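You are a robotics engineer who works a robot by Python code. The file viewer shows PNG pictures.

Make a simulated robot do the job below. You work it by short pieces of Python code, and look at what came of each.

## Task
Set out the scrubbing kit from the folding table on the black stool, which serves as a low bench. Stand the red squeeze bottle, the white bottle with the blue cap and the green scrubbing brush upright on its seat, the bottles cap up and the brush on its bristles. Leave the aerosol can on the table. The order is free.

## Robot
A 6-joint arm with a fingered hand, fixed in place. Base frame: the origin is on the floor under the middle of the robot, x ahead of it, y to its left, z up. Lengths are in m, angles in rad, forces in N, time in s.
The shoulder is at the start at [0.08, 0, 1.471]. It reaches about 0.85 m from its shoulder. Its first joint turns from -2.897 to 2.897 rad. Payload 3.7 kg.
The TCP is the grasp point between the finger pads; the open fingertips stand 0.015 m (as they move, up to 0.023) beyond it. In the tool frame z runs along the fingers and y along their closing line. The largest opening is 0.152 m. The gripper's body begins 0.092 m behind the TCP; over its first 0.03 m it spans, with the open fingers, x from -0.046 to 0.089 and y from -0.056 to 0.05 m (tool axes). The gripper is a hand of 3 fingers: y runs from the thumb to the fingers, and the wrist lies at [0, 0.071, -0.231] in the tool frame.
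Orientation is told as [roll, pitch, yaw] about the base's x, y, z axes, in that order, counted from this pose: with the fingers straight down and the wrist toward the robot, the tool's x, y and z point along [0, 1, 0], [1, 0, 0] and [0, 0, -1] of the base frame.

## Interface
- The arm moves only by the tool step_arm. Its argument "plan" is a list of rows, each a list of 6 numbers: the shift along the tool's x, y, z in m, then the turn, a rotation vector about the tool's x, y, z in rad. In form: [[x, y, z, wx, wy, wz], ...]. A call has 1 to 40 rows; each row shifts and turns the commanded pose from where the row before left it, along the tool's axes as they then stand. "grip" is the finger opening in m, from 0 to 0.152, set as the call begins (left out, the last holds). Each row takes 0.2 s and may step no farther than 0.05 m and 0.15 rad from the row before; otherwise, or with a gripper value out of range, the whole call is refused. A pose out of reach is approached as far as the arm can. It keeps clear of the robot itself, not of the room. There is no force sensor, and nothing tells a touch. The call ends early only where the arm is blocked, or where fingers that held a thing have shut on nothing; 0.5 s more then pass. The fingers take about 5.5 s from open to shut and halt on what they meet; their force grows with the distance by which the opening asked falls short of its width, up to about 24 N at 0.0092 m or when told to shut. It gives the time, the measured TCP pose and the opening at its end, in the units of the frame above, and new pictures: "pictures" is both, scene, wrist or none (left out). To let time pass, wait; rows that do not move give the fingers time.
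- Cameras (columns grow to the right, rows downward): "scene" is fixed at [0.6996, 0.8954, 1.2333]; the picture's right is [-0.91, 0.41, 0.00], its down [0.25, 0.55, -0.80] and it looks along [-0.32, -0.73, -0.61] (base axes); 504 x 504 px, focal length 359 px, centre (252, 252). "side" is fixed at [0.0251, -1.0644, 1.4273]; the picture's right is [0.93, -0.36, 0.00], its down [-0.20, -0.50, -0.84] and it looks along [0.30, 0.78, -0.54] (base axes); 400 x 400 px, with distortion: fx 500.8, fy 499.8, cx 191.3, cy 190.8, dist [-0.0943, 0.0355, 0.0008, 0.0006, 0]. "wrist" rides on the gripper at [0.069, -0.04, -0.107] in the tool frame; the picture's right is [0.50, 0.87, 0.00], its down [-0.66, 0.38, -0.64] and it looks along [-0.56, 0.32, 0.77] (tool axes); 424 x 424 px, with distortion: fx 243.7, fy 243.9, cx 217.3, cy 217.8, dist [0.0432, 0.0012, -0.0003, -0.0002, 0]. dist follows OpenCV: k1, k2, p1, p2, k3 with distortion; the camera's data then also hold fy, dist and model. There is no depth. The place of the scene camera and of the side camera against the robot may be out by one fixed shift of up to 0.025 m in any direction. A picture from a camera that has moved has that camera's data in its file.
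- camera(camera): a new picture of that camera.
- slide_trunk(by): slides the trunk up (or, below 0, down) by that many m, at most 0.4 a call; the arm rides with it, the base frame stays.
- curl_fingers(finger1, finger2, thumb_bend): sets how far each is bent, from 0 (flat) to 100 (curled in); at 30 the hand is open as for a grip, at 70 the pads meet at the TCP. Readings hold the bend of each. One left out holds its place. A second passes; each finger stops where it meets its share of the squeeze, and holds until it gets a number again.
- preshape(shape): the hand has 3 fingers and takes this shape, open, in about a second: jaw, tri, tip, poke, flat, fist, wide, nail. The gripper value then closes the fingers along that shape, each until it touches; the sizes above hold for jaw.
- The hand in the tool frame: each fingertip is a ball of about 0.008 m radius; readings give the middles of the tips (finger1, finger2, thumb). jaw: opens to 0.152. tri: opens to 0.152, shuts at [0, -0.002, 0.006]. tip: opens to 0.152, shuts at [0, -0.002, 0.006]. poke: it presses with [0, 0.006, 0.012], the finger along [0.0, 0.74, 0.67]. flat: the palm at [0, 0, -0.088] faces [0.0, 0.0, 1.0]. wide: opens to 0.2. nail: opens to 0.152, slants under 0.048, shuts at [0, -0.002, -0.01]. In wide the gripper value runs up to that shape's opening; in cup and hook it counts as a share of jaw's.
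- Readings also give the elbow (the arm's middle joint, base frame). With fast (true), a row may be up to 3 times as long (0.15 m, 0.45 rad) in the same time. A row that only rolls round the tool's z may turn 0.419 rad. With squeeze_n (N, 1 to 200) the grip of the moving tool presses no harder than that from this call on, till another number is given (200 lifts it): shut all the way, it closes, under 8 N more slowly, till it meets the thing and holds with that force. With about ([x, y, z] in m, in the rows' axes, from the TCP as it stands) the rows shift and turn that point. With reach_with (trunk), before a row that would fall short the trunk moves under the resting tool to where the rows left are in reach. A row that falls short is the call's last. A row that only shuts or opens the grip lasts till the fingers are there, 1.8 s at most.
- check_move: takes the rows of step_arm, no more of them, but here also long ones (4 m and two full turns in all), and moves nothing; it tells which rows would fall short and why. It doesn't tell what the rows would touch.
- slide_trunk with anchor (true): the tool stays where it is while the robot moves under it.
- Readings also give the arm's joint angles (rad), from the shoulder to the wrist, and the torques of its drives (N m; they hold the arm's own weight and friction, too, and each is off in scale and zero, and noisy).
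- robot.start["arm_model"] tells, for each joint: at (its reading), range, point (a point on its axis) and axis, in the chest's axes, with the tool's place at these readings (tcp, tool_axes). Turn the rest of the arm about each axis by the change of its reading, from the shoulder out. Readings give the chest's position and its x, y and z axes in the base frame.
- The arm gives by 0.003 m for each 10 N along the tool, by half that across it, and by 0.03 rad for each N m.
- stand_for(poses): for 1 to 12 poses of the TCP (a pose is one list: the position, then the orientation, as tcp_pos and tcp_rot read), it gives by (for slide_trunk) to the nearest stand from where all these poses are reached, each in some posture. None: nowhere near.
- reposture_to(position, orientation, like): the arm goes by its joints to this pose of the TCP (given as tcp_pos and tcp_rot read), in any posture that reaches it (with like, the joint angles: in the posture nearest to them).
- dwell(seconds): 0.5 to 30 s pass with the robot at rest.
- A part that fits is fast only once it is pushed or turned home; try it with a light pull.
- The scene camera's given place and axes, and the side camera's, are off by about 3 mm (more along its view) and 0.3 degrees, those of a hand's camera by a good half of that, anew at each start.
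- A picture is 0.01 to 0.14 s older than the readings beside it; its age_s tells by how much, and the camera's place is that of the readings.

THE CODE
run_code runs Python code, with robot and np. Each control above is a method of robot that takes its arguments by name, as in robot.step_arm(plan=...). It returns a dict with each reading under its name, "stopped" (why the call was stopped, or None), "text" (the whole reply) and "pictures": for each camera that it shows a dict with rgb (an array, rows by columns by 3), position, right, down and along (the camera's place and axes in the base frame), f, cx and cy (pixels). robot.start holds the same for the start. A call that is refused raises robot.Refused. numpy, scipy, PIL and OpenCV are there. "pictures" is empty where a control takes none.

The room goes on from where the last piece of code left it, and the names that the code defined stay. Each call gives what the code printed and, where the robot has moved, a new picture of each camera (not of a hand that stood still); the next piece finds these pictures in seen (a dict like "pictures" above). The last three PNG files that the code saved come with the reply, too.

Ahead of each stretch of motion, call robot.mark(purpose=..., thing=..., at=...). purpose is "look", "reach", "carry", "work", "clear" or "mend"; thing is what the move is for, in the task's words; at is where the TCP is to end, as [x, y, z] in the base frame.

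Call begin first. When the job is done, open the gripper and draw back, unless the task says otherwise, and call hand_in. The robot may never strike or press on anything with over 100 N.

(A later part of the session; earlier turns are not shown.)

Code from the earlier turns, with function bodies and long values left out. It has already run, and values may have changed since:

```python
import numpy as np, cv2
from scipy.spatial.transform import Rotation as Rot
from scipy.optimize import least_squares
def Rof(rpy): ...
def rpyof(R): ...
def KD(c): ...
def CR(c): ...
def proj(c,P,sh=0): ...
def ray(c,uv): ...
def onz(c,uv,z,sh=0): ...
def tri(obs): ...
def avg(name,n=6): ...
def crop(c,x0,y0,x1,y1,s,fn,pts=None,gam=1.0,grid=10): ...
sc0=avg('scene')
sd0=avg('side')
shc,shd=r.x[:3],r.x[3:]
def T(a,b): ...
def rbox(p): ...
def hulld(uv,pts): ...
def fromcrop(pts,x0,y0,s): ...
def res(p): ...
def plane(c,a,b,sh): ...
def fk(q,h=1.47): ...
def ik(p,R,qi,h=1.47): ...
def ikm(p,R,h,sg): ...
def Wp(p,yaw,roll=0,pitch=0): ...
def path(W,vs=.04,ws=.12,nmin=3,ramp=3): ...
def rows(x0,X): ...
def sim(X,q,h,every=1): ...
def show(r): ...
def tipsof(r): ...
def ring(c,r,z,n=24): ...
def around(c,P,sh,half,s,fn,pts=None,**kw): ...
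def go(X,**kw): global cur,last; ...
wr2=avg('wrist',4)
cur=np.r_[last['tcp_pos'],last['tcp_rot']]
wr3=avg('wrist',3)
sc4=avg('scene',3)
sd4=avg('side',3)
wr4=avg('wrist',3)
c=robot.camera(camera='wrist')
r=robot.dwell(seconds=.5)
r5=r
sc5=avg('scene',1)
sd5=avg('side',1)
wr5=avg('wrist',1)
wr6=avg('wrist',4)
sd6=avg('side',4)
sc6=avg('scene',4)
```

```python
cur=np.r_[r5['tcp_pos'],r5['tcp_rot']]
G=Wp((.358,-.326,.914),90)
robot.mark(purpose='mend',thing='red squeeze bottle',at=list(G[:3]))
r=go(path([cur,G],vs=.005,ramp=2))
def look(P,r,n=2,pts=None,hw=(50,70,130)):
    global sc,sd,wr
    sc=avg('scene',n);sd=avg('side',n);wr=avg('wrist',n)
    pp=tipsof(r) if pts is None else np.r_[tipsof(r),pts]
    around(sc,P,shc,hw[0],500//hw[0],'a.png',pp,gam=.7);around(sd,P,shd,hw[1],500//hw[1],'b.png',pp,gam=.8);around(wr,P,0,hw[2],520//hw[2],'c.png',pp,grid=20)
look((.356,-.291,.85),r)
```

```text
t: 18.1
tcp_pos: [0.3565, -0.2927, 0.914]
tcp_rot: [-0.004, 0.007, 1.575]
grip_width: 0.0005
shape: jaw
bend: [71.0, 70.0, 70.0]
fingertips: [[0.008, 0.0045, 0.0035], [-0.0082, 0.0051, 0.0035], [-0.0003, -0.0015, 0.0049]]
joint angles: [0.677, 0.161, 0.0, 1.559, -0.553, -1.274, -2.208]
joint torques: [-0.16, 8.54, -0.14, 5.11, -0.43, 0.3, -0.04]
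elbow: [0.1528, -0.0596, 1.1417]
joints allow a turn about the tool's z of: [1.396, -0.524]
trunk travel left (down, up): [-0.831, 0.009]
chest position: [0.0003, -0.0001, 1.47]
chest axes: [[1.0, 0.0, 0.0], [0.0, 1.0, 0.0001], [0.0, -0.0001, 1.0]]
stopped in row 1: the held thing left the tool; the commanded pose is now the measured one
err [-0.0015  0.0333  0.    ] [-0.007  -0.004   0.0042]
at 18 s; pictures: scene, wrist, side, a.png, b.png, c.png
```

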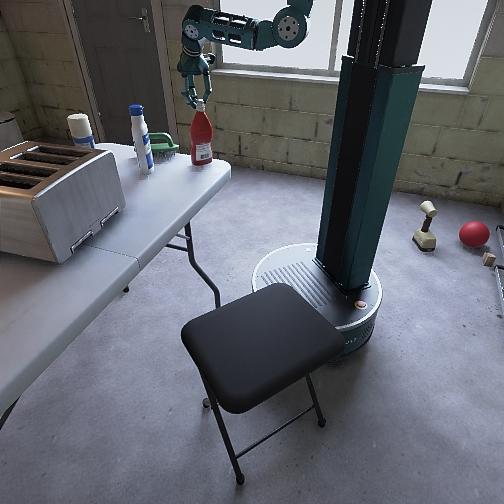

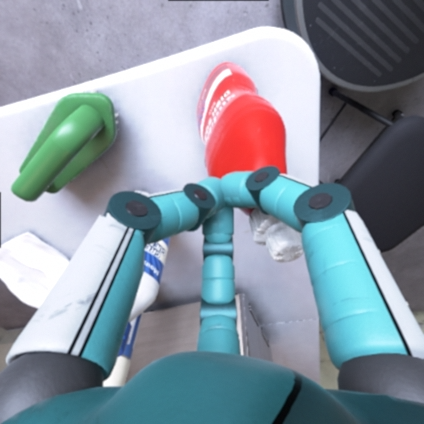

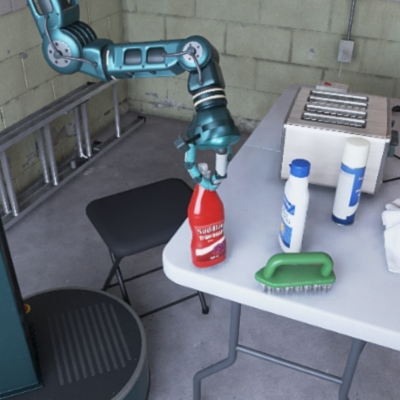

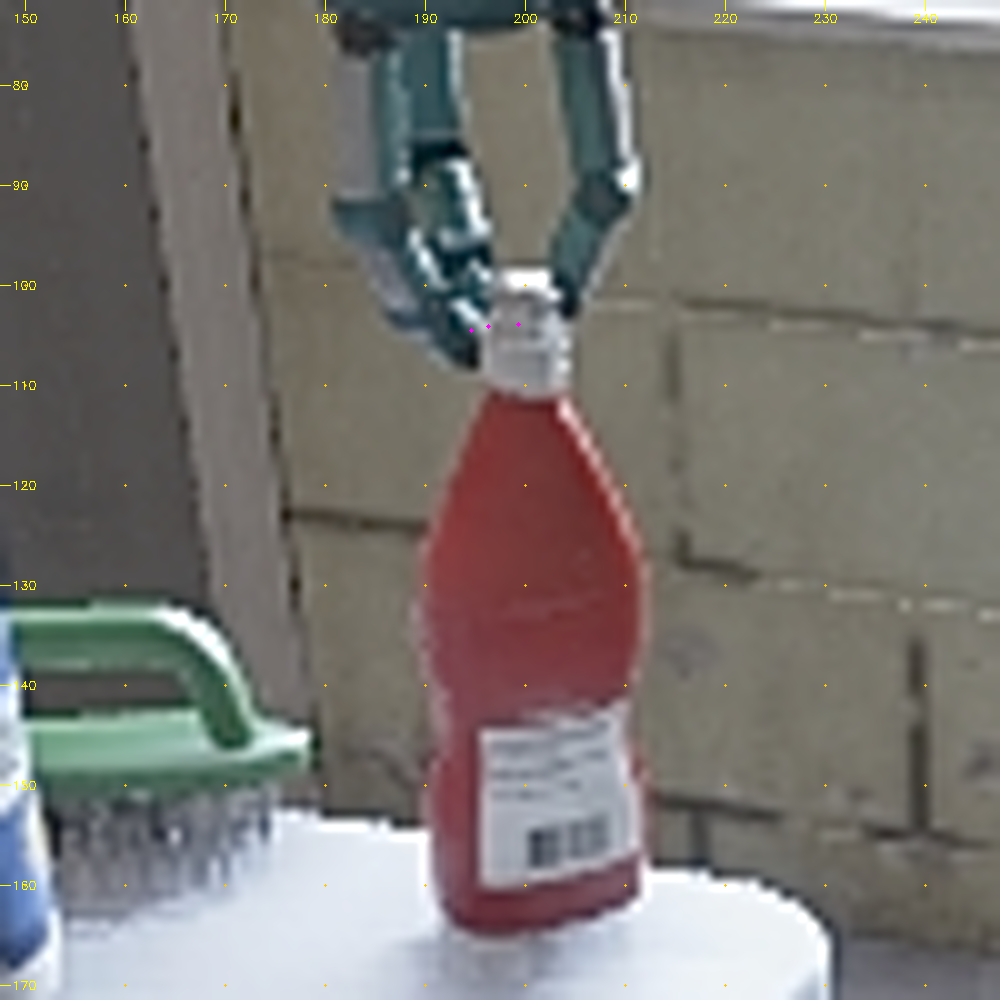

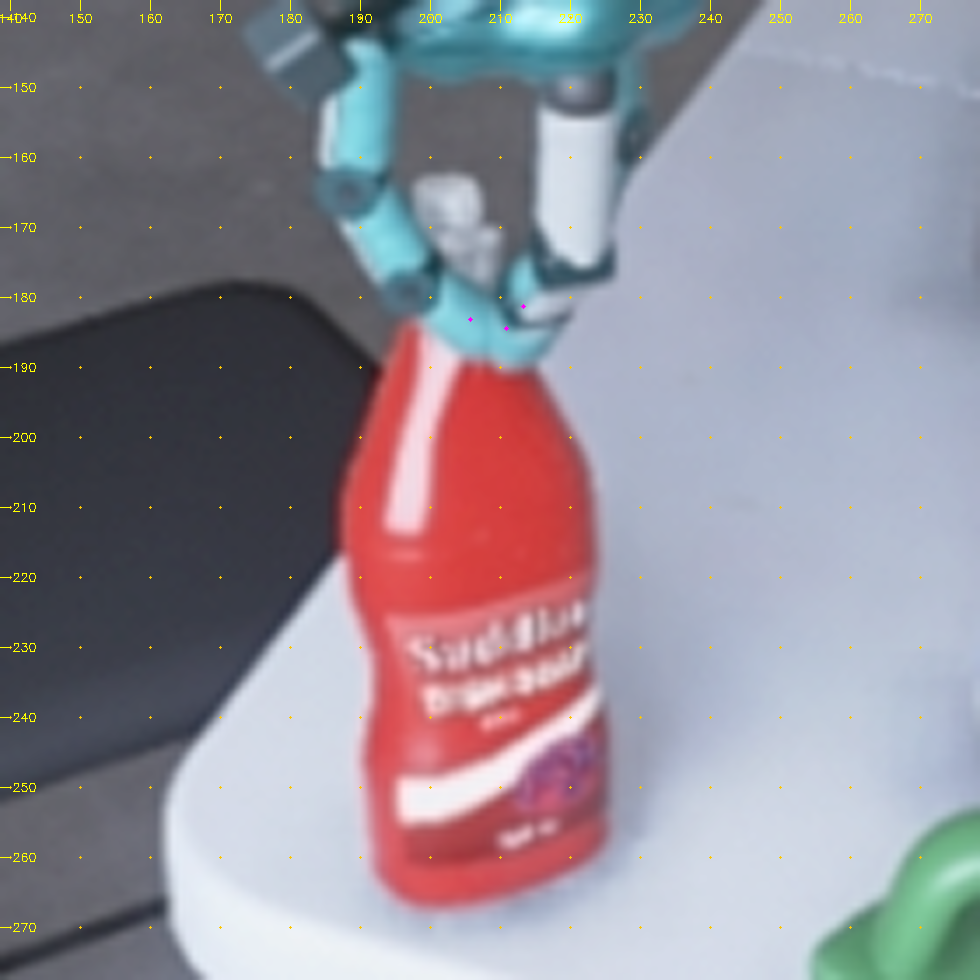

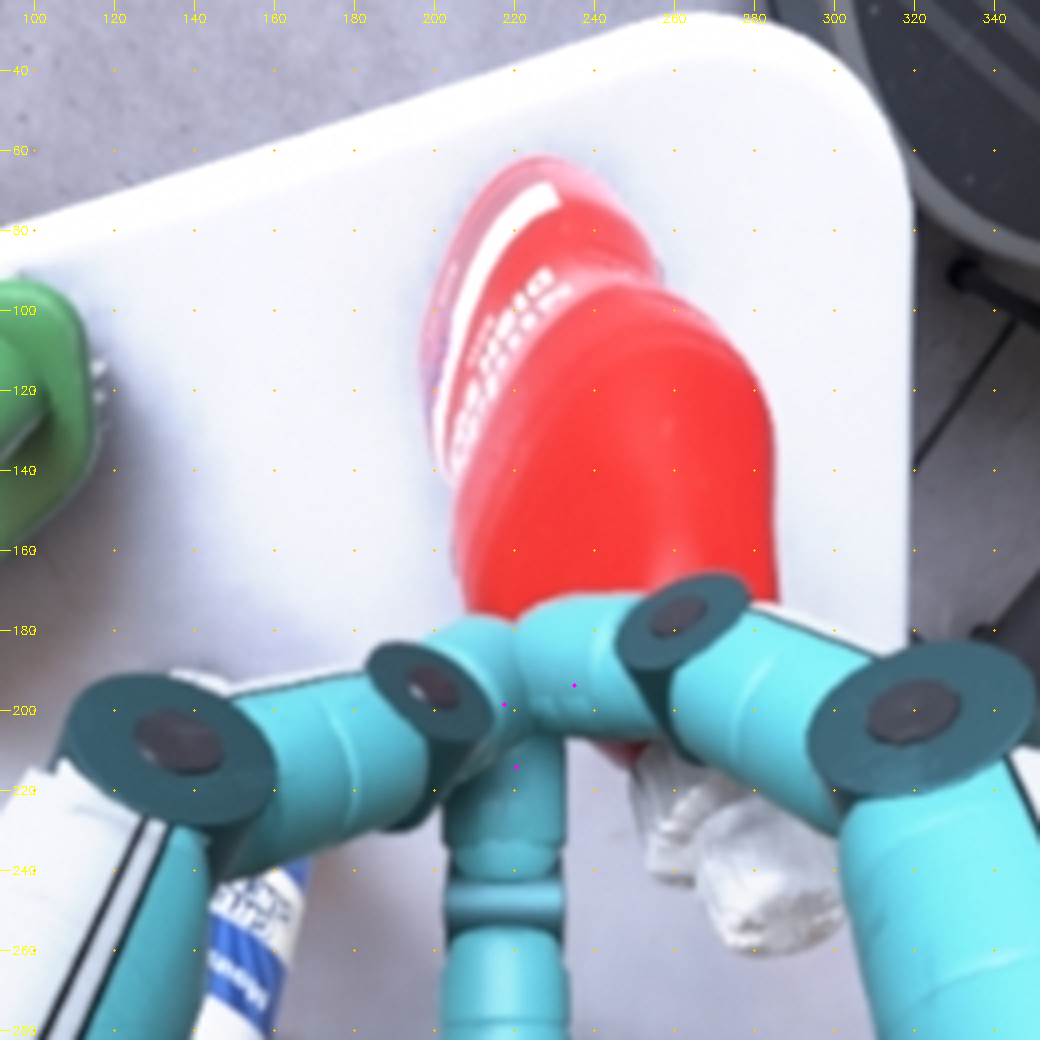

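```python
cur=np.r_[last['tcp_pos'],last['tcp_rot']]
G=Wp((.358,-.328,.914),90)
robot.mark(purpose='mend',thing='red squeeze bottle',at=list(G[:3]))
r=go(path([cur,G],vs=.005,ramp=2))
look((.356,-.291,.85),r)
```

```text
t: 20.4
tcp_pos: [0.3591, -0.3281, 0.9132]
tcp_rot: [0.008, 0.002, 1.574]
grip_width: 0.0005
shape: jaw
bend: [71.0, 70.0, 70.0]
fingertips: [[0.008, 0.0045, 0.0035], [-0.0082, 0.0051, 0.0035], [-0.0003, -0.0015, 0.0049]]
joint angles: [0.745, 0.243, 0.0, 1.449, -0.529, -1.222, -2.258]
joint torques: [-0.83, 9.64, -0.11, 5.32, -0.64, 0.33, 0.05]
elbow: [0.1652, -0.078, 1.1475]
joints allow a turn about the tool's z of: [5.411, -0.524]
trunk travel left (down, up): [-0.831, 0.009]
chest position: [0.0004, -0.0003, 1.47]
chest axes: [[1.0, 0.0, -0.0001], [0.0, 1.0, 0.0002], [0.0001, -0.0002, 1.0]]
err [ 0.0011 -0.0001 -0.0008] [-0.002   0.008   0.0032]
at 20 s; pictures: scene, wrist, side, a.png, b.png, c.png
```

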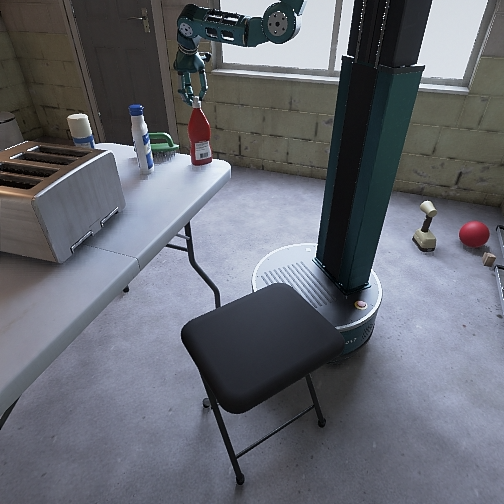

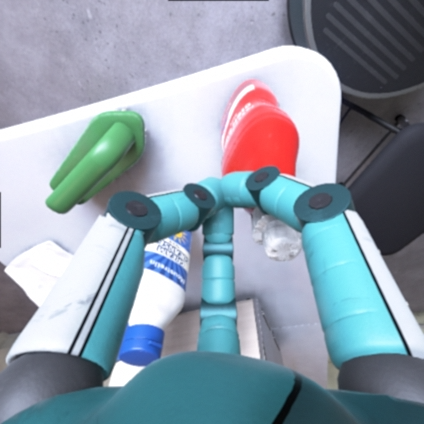

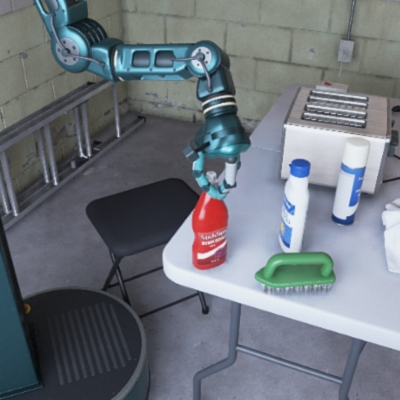

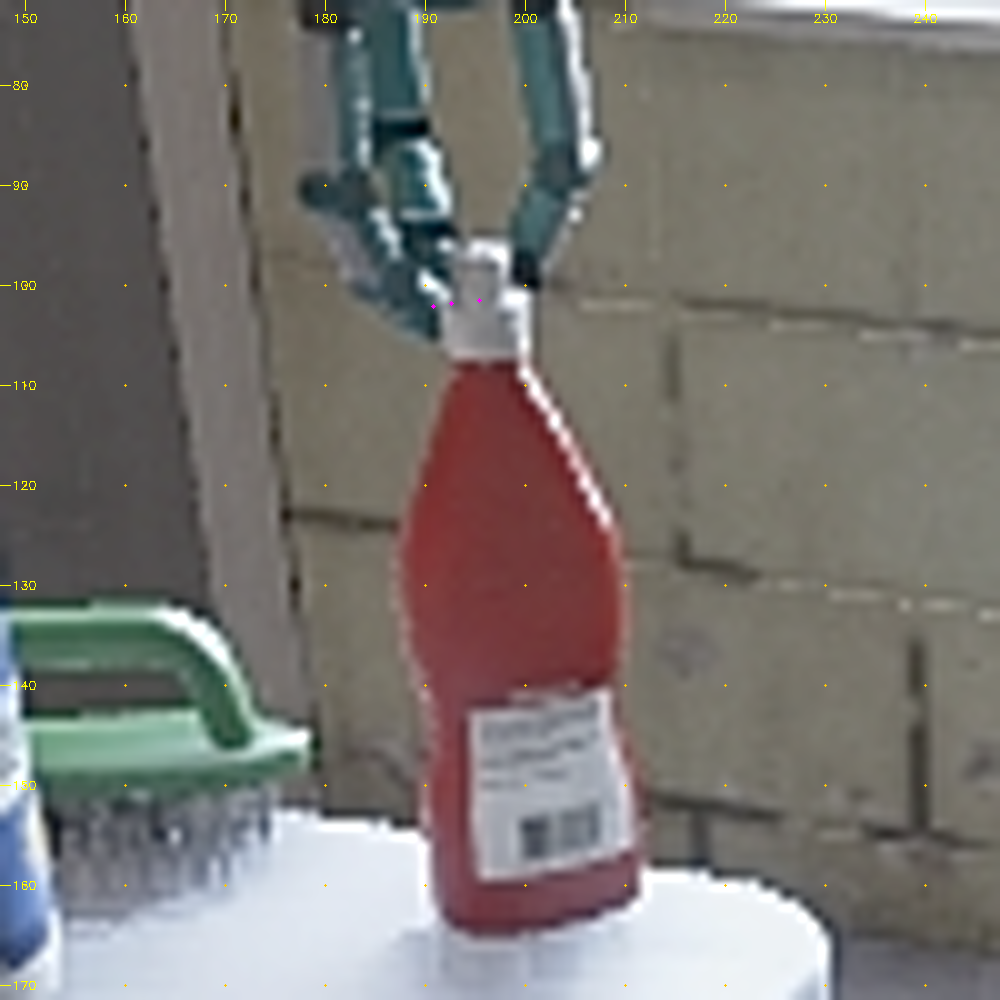

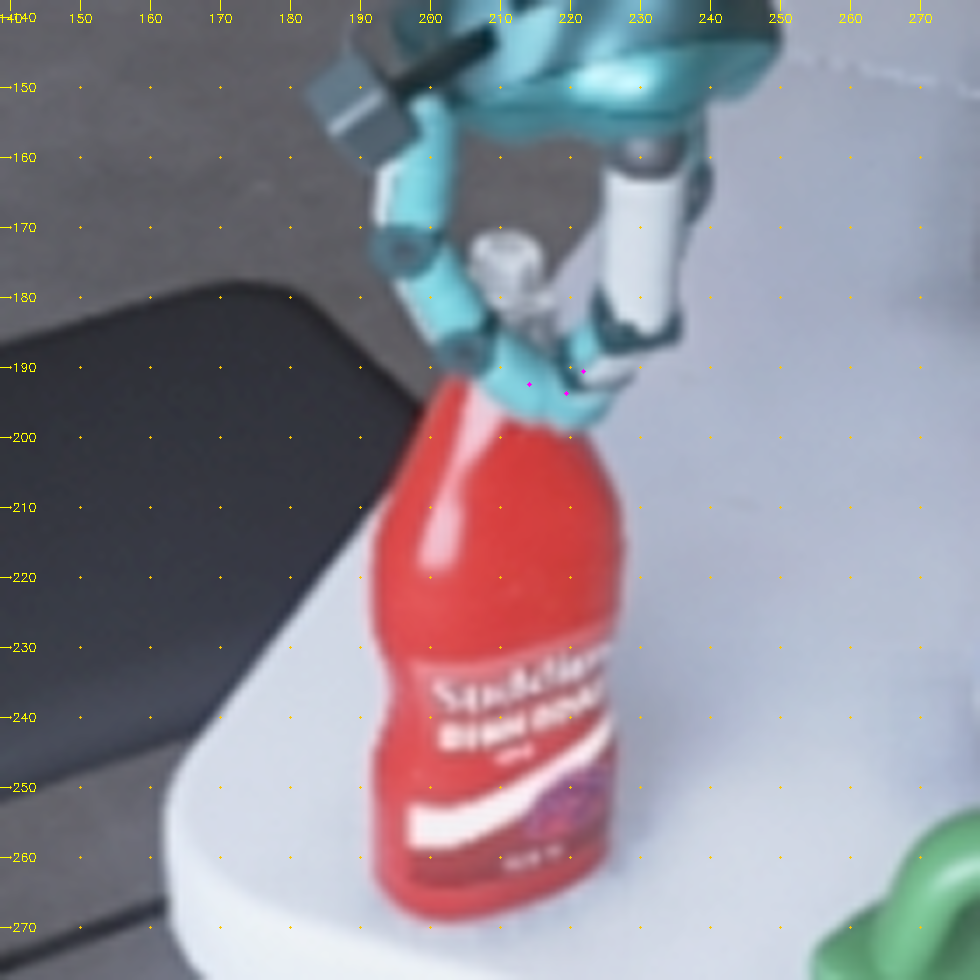

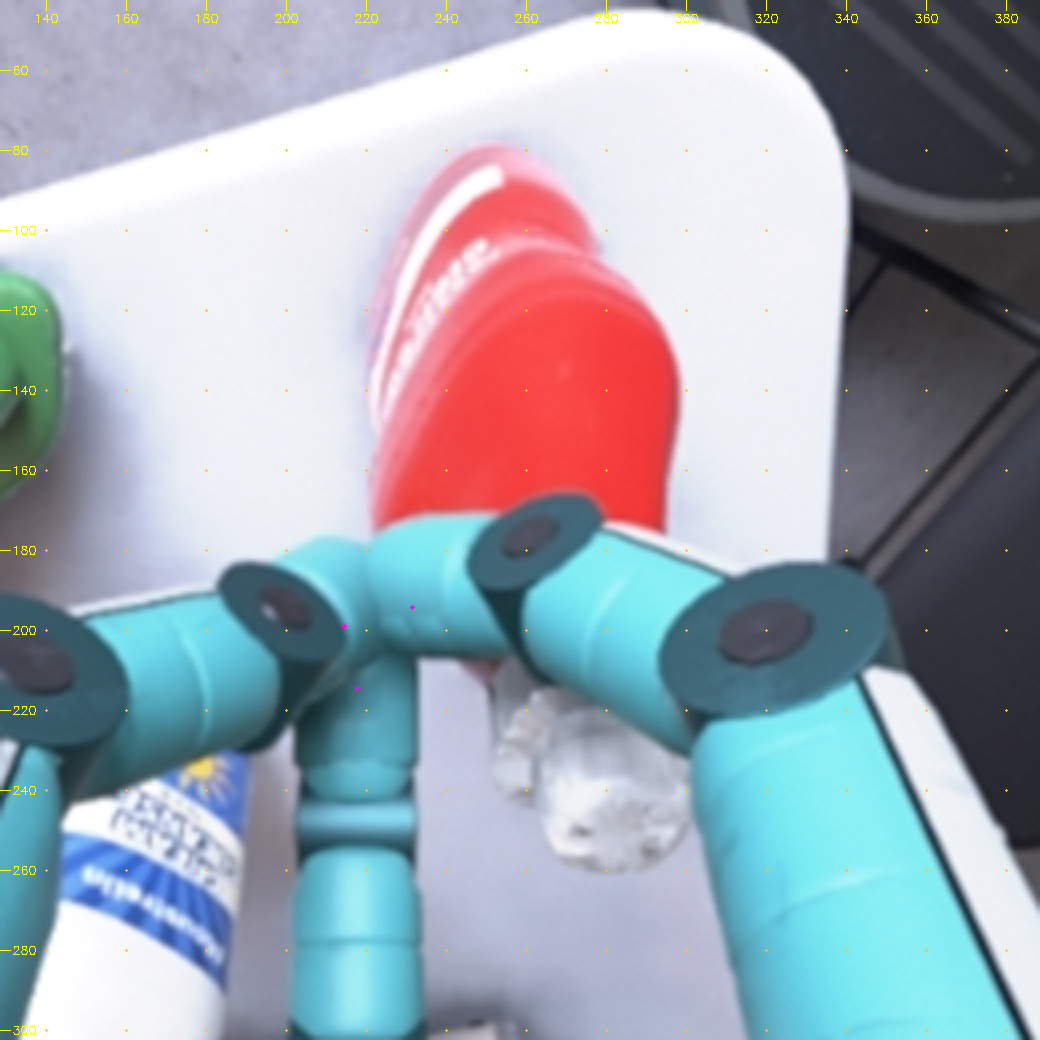

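```python
cur=np.r_[last['tcp_pos'],last['tcp_rot']]
G=Wp((.358,-.338,.922),90)
robot.mark(purpose='mend',thing='red squeeze bottle',at=list(G[:3]))
X=path([cur,G],vs=.006,ramp=1)
r=go(np.r_[X,[G]*3],grip=.09)
look((.356,-.291,.87),r,pts=np.r_[ring((.3555,-.2915),.015,.919,12),ring((.3555,-.2915),.009,.934,12)]);wr7,sc7,sd7=wr,sc,sd
```

```text
t: 21.8
tcp_pos: [0.3572, -0.339, 0.9216]
tcp_rot: [-0.005, -0.003, 1.565]
grip_width: 0.0901
shape: jaw
bend: [46.0, 46.0, 46.0]
fingertips: [[0.0473, 0.0273, 0.0055], [-0.0459, 0.0268, 0.0051], [0.0002, -0.053, 0.0066]]
joint angles: [0.771, 0.258, 0.0, 1.459, -0.508, -1.232, -2.285]
joint torques: [-0.44, 9.86, -0.1, 5.36, -0.55, 0.36, 0.01]
elbow: [0.1675, -0.0827, 1.1497]
joints allow a turn about the tool's z of: [5.411, -0.524]
trunk travel left (down, up): [-0.831, 0.009]
chest position: [0.0003, -0.0002, 1.47]
chest axes: [[1.0, 0.0, 0.0], [0.0, 1.0, 0.0001], [0.0, -0.0001, 1.0]]
err [-0.0008 -0.001  -0.0004] [ 0.003  -0.005  -0.0058]
at 22 s; pictures: scene, wrist, side, a.png, b.png, c.png
```

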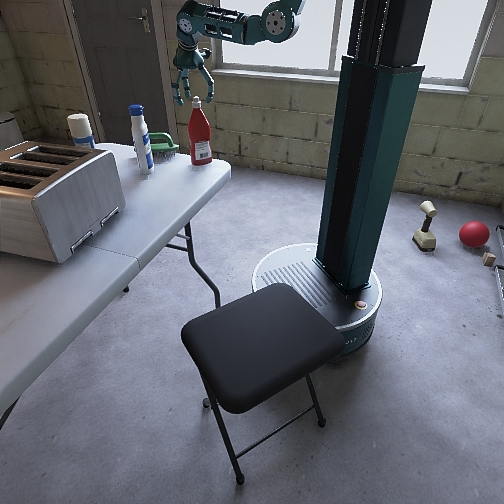

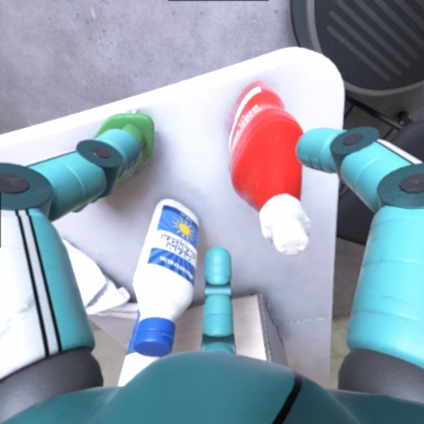

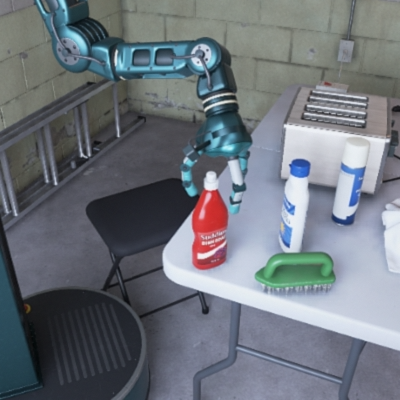

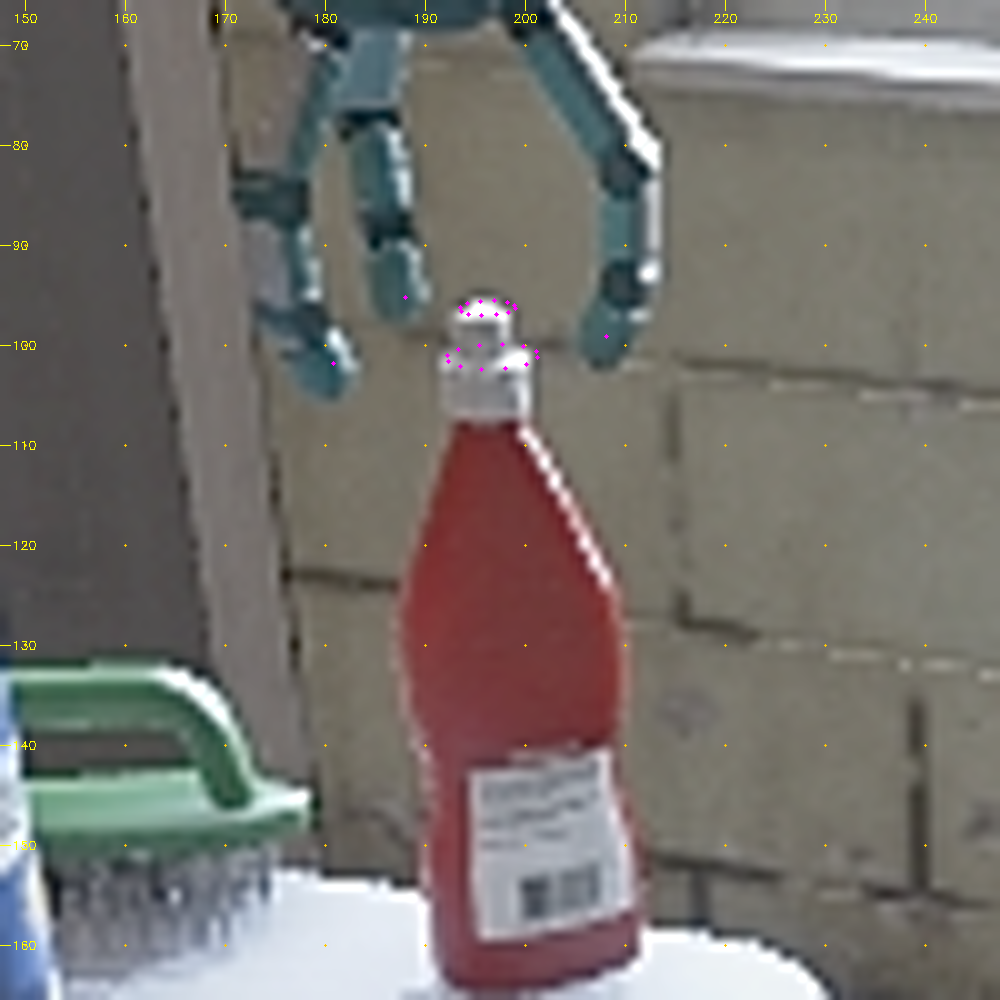

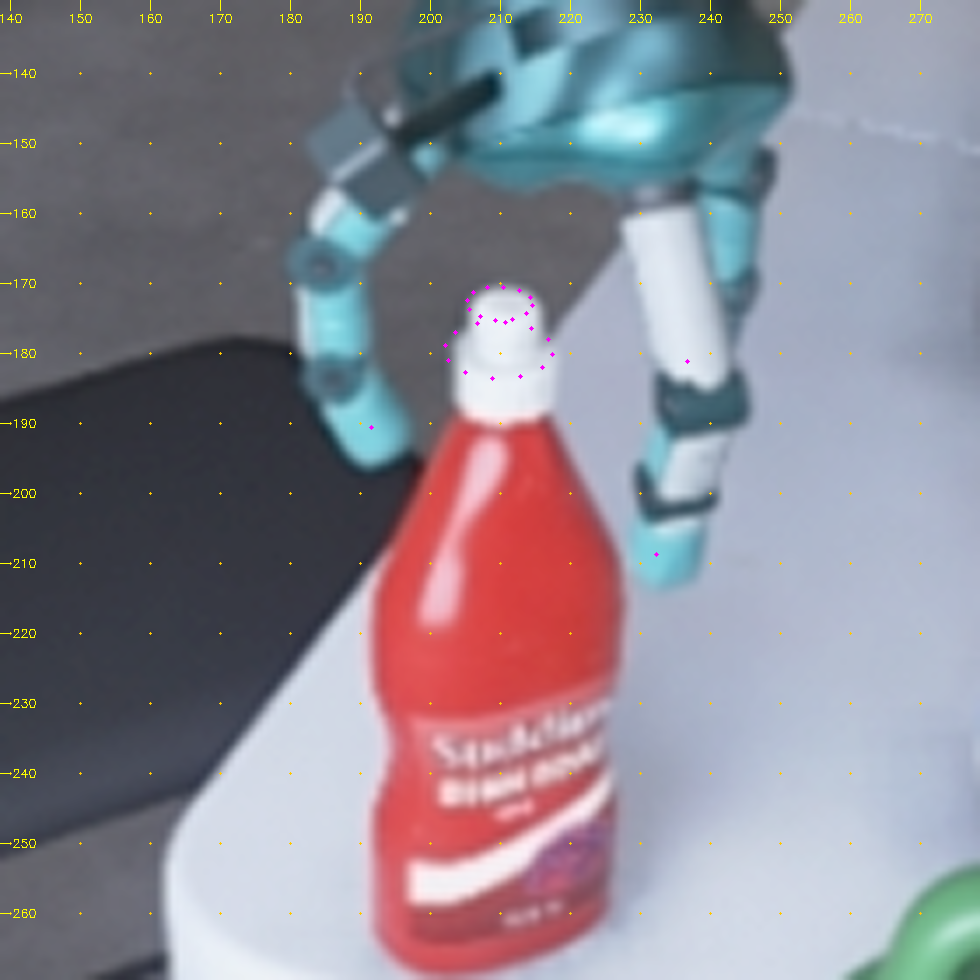

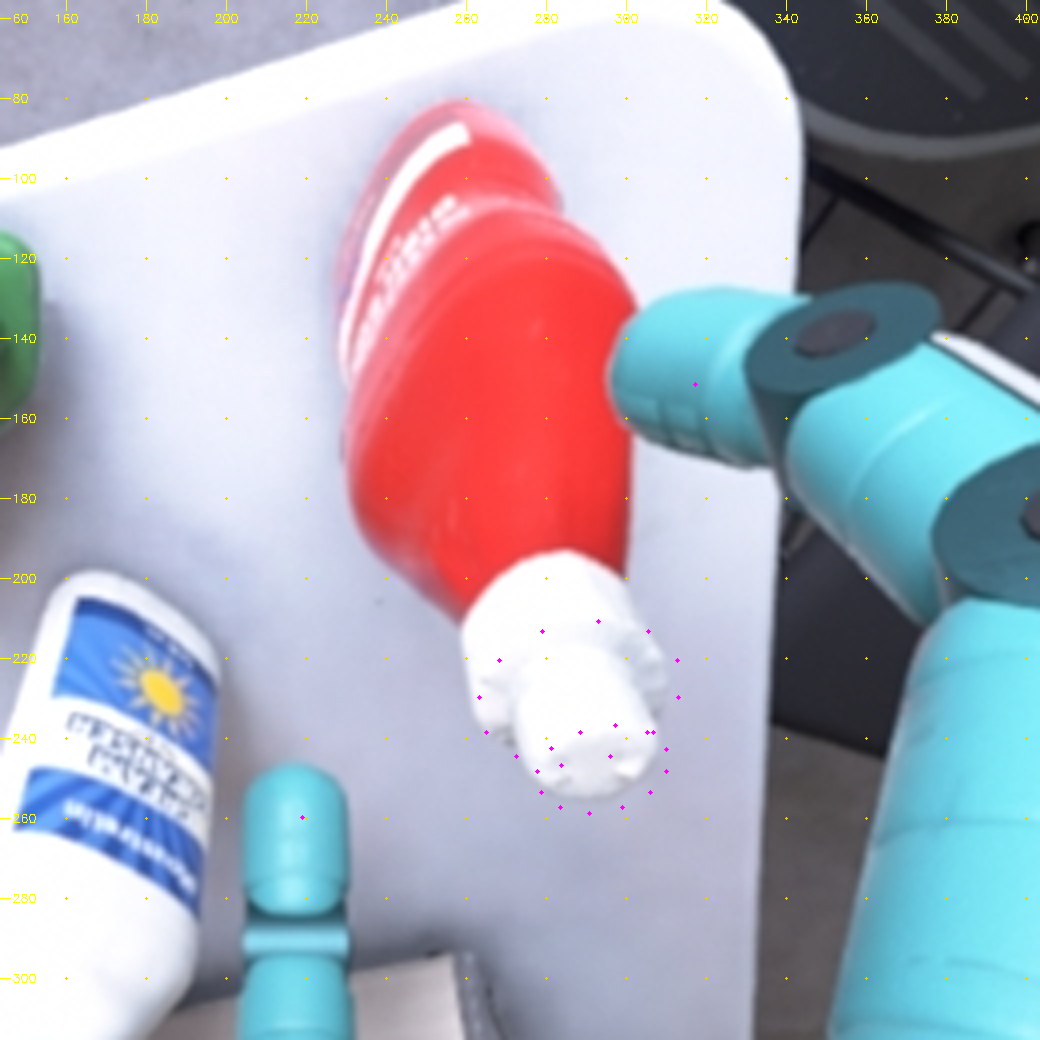

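```python
def redmask(c,s=4):
    im=cv2.resize(c['rgb'],None,fx=s,fy=s,interpolation=cv2.INTER_CUBIC).astype(float)
    return (im[...,0]-(im[...,1]+im[...,2])/2)/(im[...,0]+10)
def edges(c,vs,u0,u1,th,sides='lr'):
    m=redmask(c)>th;out=[]
    for v in vs:
        row=np.nonzero(m[int((v+.5)*4),u0*4:u1*4])[0]
        if 'l' in sides: out.append((u0+row[0]/4-.5,v))
        if 'r' in sides: out.append((u0+(row[-1]+1)/4-.5,v))
    return np.array(out)
# wrist camera offset seen on the fingertips
def wsh(c): return 0.0015*np.array(c['down'])+0.0003*np.array(c['right'])
E=[(sc0,shc,edges(sc0,range(110,133,2),183,213,.28)),(sd0,shd,edges(sd0,range(194,224,3),185,232,.36)),
   (wr2,wsh(wr2),np.r_[edges(wr2,range(115,147,4),180,260,.15,'l'),edges(wr2,range(90,136,4),180,260,.3,'r')]),
   (wr3,wsh(wr3),np.r_[edges(wr3,range(135,178,4),178,270,.15,'l'),edges(wr3,range(105,176,5),178,270,.3,'r')])]
Z=np.array([.812,.826,.84,.855,.878,.902])
def body(p):
    cx,cy,yaw,n=p[:4];a=p[4:10];b=p[10:16];t=np.linspace(0,2*np.pi,48,endpoint=False);P=[]
    for z,ai,bi in zip(Z,a,b): P.append(np.c_[ai*np.sign(np.cos(t))*np.abs(np.cos(t))**(2/n),bi*np.sign(np.sin(t))*np.abs(np.sin(t))**(2/n),np.full(48,z)])
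    return np.vstack(P)@Rot.from_euler('z',yaw).as_matrix().T+[cx,cy,0]
p0=np.r_[.356,-.291,.14,2.3,[.038,.04,.039,.035,.025,.014],[.023,.024,.023,.021,.017,.013]]
def res(p):
    P=body(p);return np.r_[np.concatenate([hulld(proj(c,P,sh),e)*(0.4 if c['f']<300 else 1) for c,sh,e in E]),(p[4:]-p0[4:])/.006,(p[3]-2.3)/.5]
rr=least_squares(res,p0,x_scale=np.r_[.01,.01,.1,1,[.01]*12]);print(rr.x[:4],np.degrees(rr.x[2]),rr.x[4:10],rr.x[10:],np.abs(rr.fun).mean())
P=body(rr.x)
around(wr7,(.356,-.291,.87),0,100,5,'c.png',P[::2]-wsh(wr7),grid=20)
print(tri([(sc7,(195.7,96.4),shc),(sd7,(210.5,172.8),shd),(wr7,(291,245),wsh(wr7))]))
```

```text
[ 0.356  -0.2918  0.1163  2.8165] 6.6656518435304655 [0.0386 0.0383 0.0371 0.0324 0.0205 0.008 ] [0.0227 0.0249 0.0235 0.021  0.0171 0.0137] 0.4587841764965345
(array([ 0.3567, -0.2922,  0.9337]), [array([0.2, 0. ]), array([0.2, 0.2]), array([-0.1,  1.1])])
at 22 s; pictures: c.png
```

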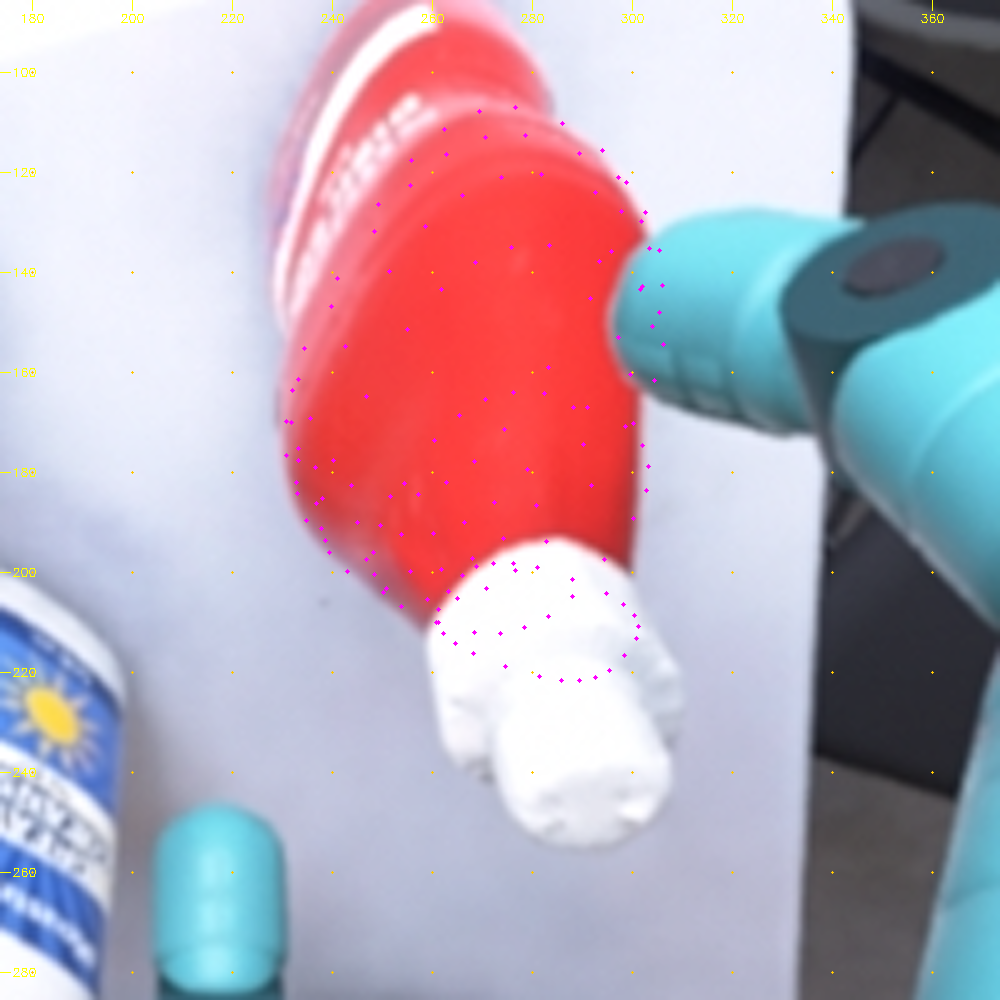

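```python
cur=np.r_[last['tcp_pos'],last['tcp_rot']]*.5+cur*.5
G=Wp((.3558,-.2862,.852),97)
robot.mark(purpose='reach',thing='red squeeze bottle',at=list(G[:3]))
X=path([cur,Wp((.356,-.288,.922),95),Wp((.3558,-.2862,.91),97),G],vs=.022,ramp=2);print(X)
r=go(X,grip=.082)
look((.356,-.291,.87),r);r8=r;wr8,sc8,sd8=wr,sc,sd
```

```text
[[ 0.3574 -0.3312  0.9217 -0.0021 -0.0013  1.5811]
 [ 0.3568 -0.3138  0.9202 -0.0013 -0.0008  1.6154]
 [ 0.3562 -0.2966  0.9126 -0.0005 -0.0003  1.6552]
 [ 0.3559 -0.2885  0.8957 -0.0001 -0.0001  1.6807]
 [ 0.3558 -0.2865  0.8768 -0.     -0.      1.6901]
 [ 0.3558 -0.2862  0.8593 -0.     -0.      1.6928]
 [ 0.3558 -0.2862  0.852   0.      0.      1.693 ]]
t: 23.4
tcp_pos: [0.3563, -0.2881, 0.8532]
tcp_rot: [-0.005, -0.001, 1.691]
grip_width: 0.0808
shape: jaw
bend: [49.0, 49.0, 49.0]
fingertips: [[0.041, 0.0235, 0.0058], [-0.0413, 0.0242, 0.0059], [-0.0003, -0.0492, 0.0055]]
joint angles: [0.684, 0.148, 0.0, 1.346, -0.546, -1.021, -2.197]
joint torques: [-0.4, 8.09, -0.12, 5.73, -0.61, 0.37, 0.04]
elbow: [0.1468, -0.0547, 1.1395]
joints allow a turn about the tool's z of: [5.411, -0.524]
trunk travel left (down, up): [-0.831, 0.009]
chest position: [0.0004, -0.0002, 1.47]
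chest axes: [[1.0, 0.0, -0.0001], [0.0, 1.0, 0.0001], [0.0001, -0.0001, 1.0]]
err [ 0.0005 -0.0019  0.0012] [ 0.0016 -0.0048 -0.002 ]
at 23 s; pictures: scene, wrist, side, a.png, b.png, c.png
```

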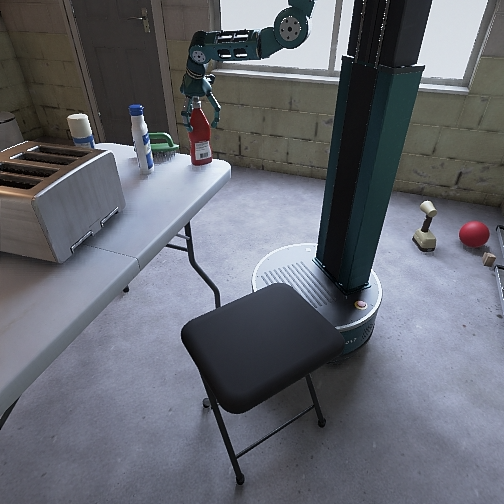

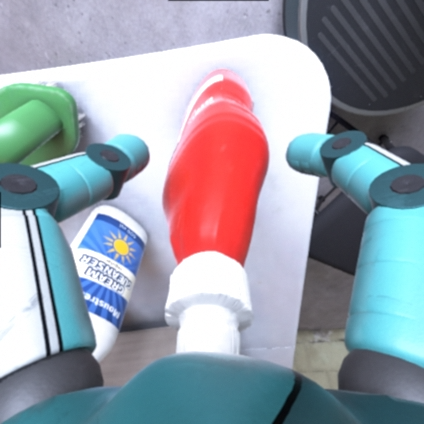

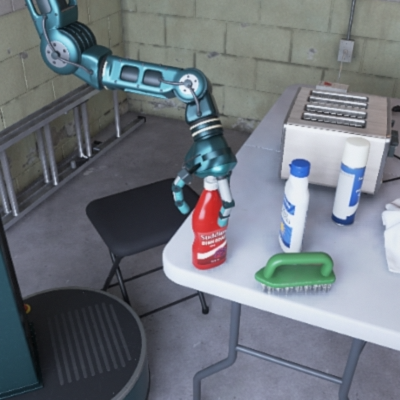

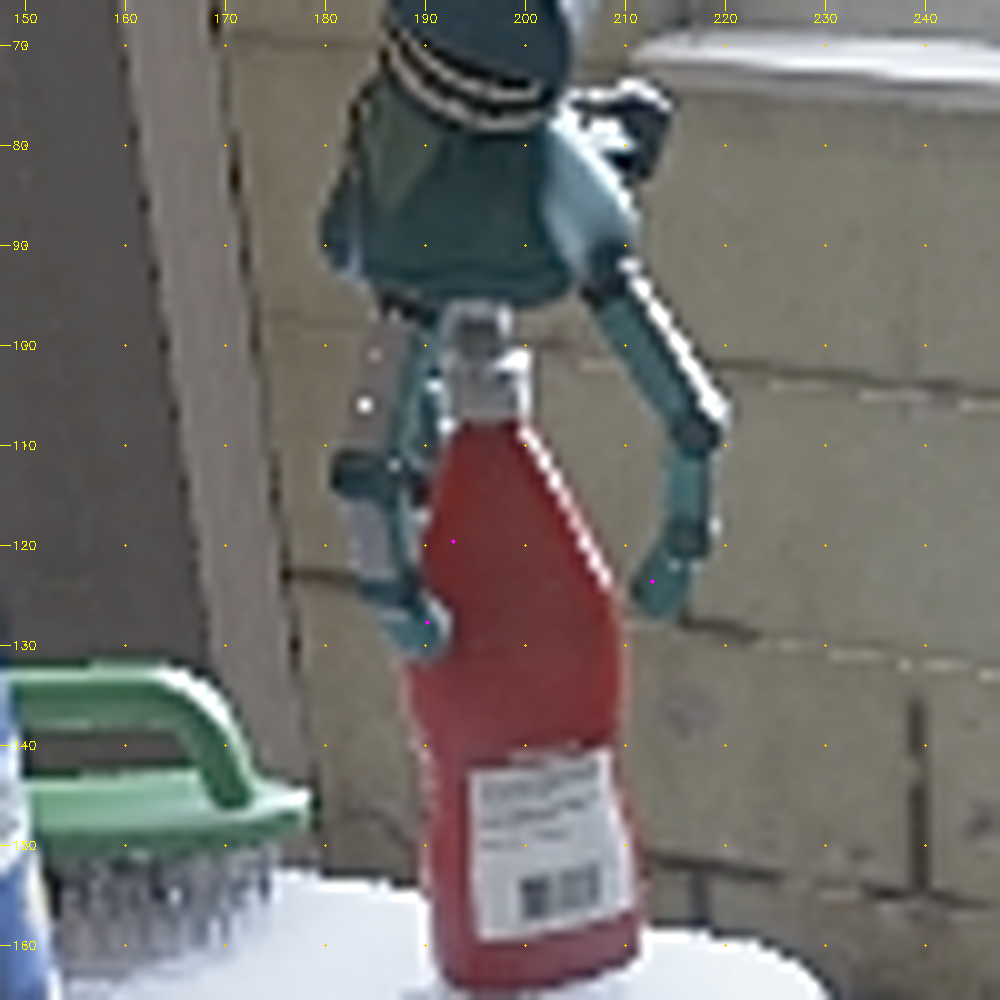

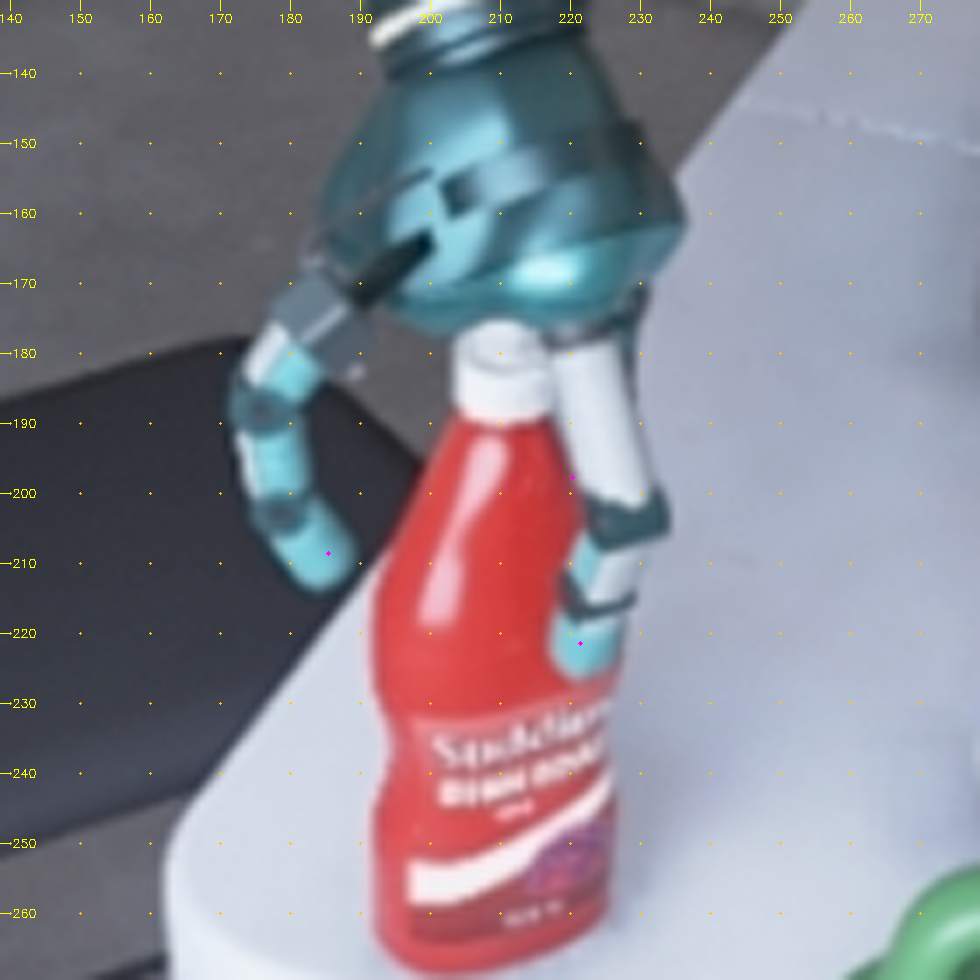

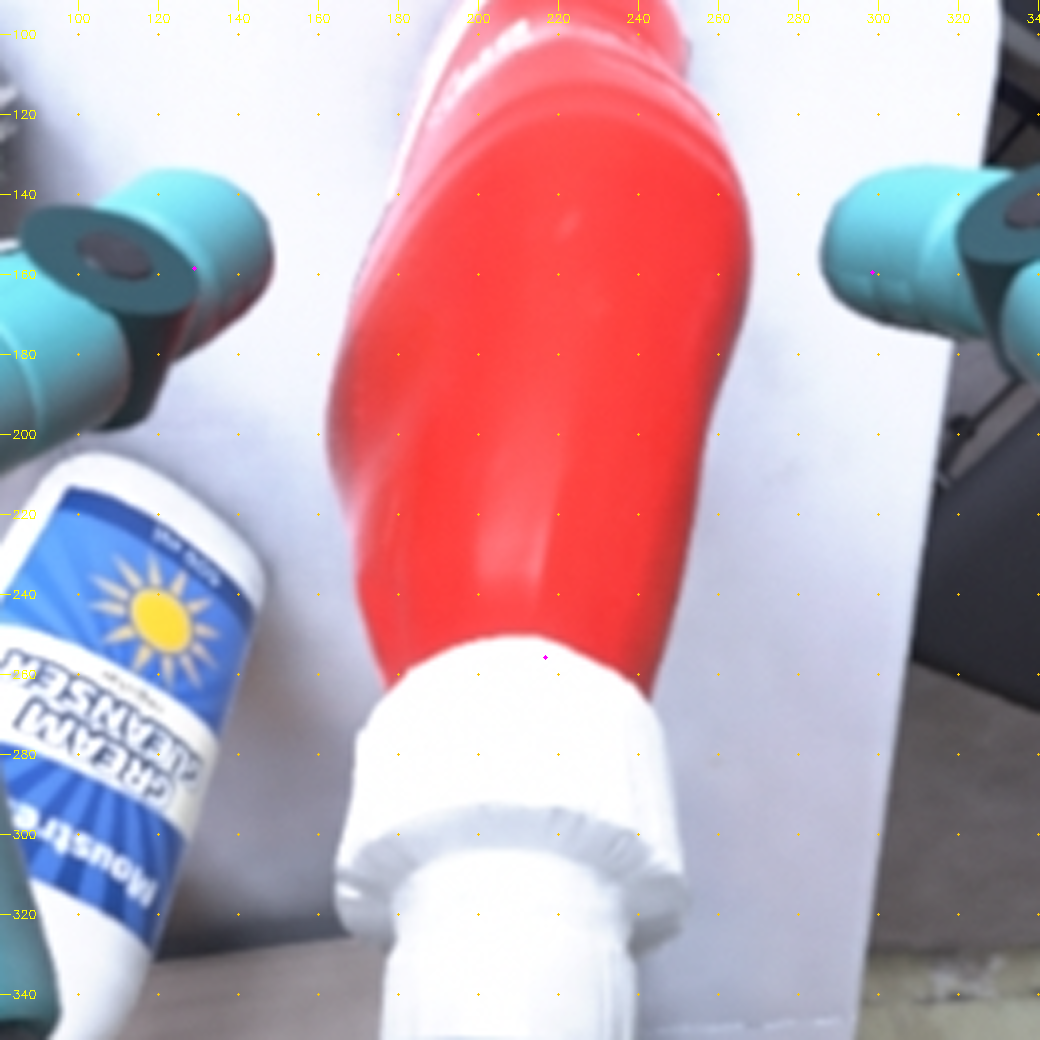

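```python
G=cur.copy();G[2]-=.002
r=go(np.array([G]*7),grip=.038,squeeze_n=9)
look((.356,-.291,.87),r,n=1);r9=r;wr9,sc9,sd9=wr,sc,sd
```

```text
t: 24.9
tcp_pos: [0.3549, -0.2869, 0.85]
tcp_rot: [-0.003, -0.001, 1.691]
grip_width: 0.0475
shape: jaw
bend: [58.0, 59.0, 57.0]
fingertips: [[0.0269, 0.0169, 0.0045], [-0.0279, 0.0151, 0.0053], [-0.0008, -0.0323, 0.0054]]
joint angles: [0.684, 0.15, 0.0, 1.333, -0.552, -1.012, -2.192]
joint torques: [-0.63, 8.99, -0.13, 5.76, -0.46, 0.45, 0.09]
elbow: [0.1468, -0.0547, 1.1395]
joints allow a turn about the tool's z of: [2.269, -0.524]
trunk travel left (down, up): [-0.831, 0.009]
chest position: [0.0002, -0.0001, 1.47]
chest axes: [[1.0, 0.0, 0.0001], [0.0, 1.0, 0.0001], [-0.0001, -0.0001, 1.0]]
err [-0.0009 -0.0007  0.    ] [ 0.0014 -0.0029 -0.002 ]
at 26 s; pictures: scene, wrist, side, a.png, b.png, c.png
```

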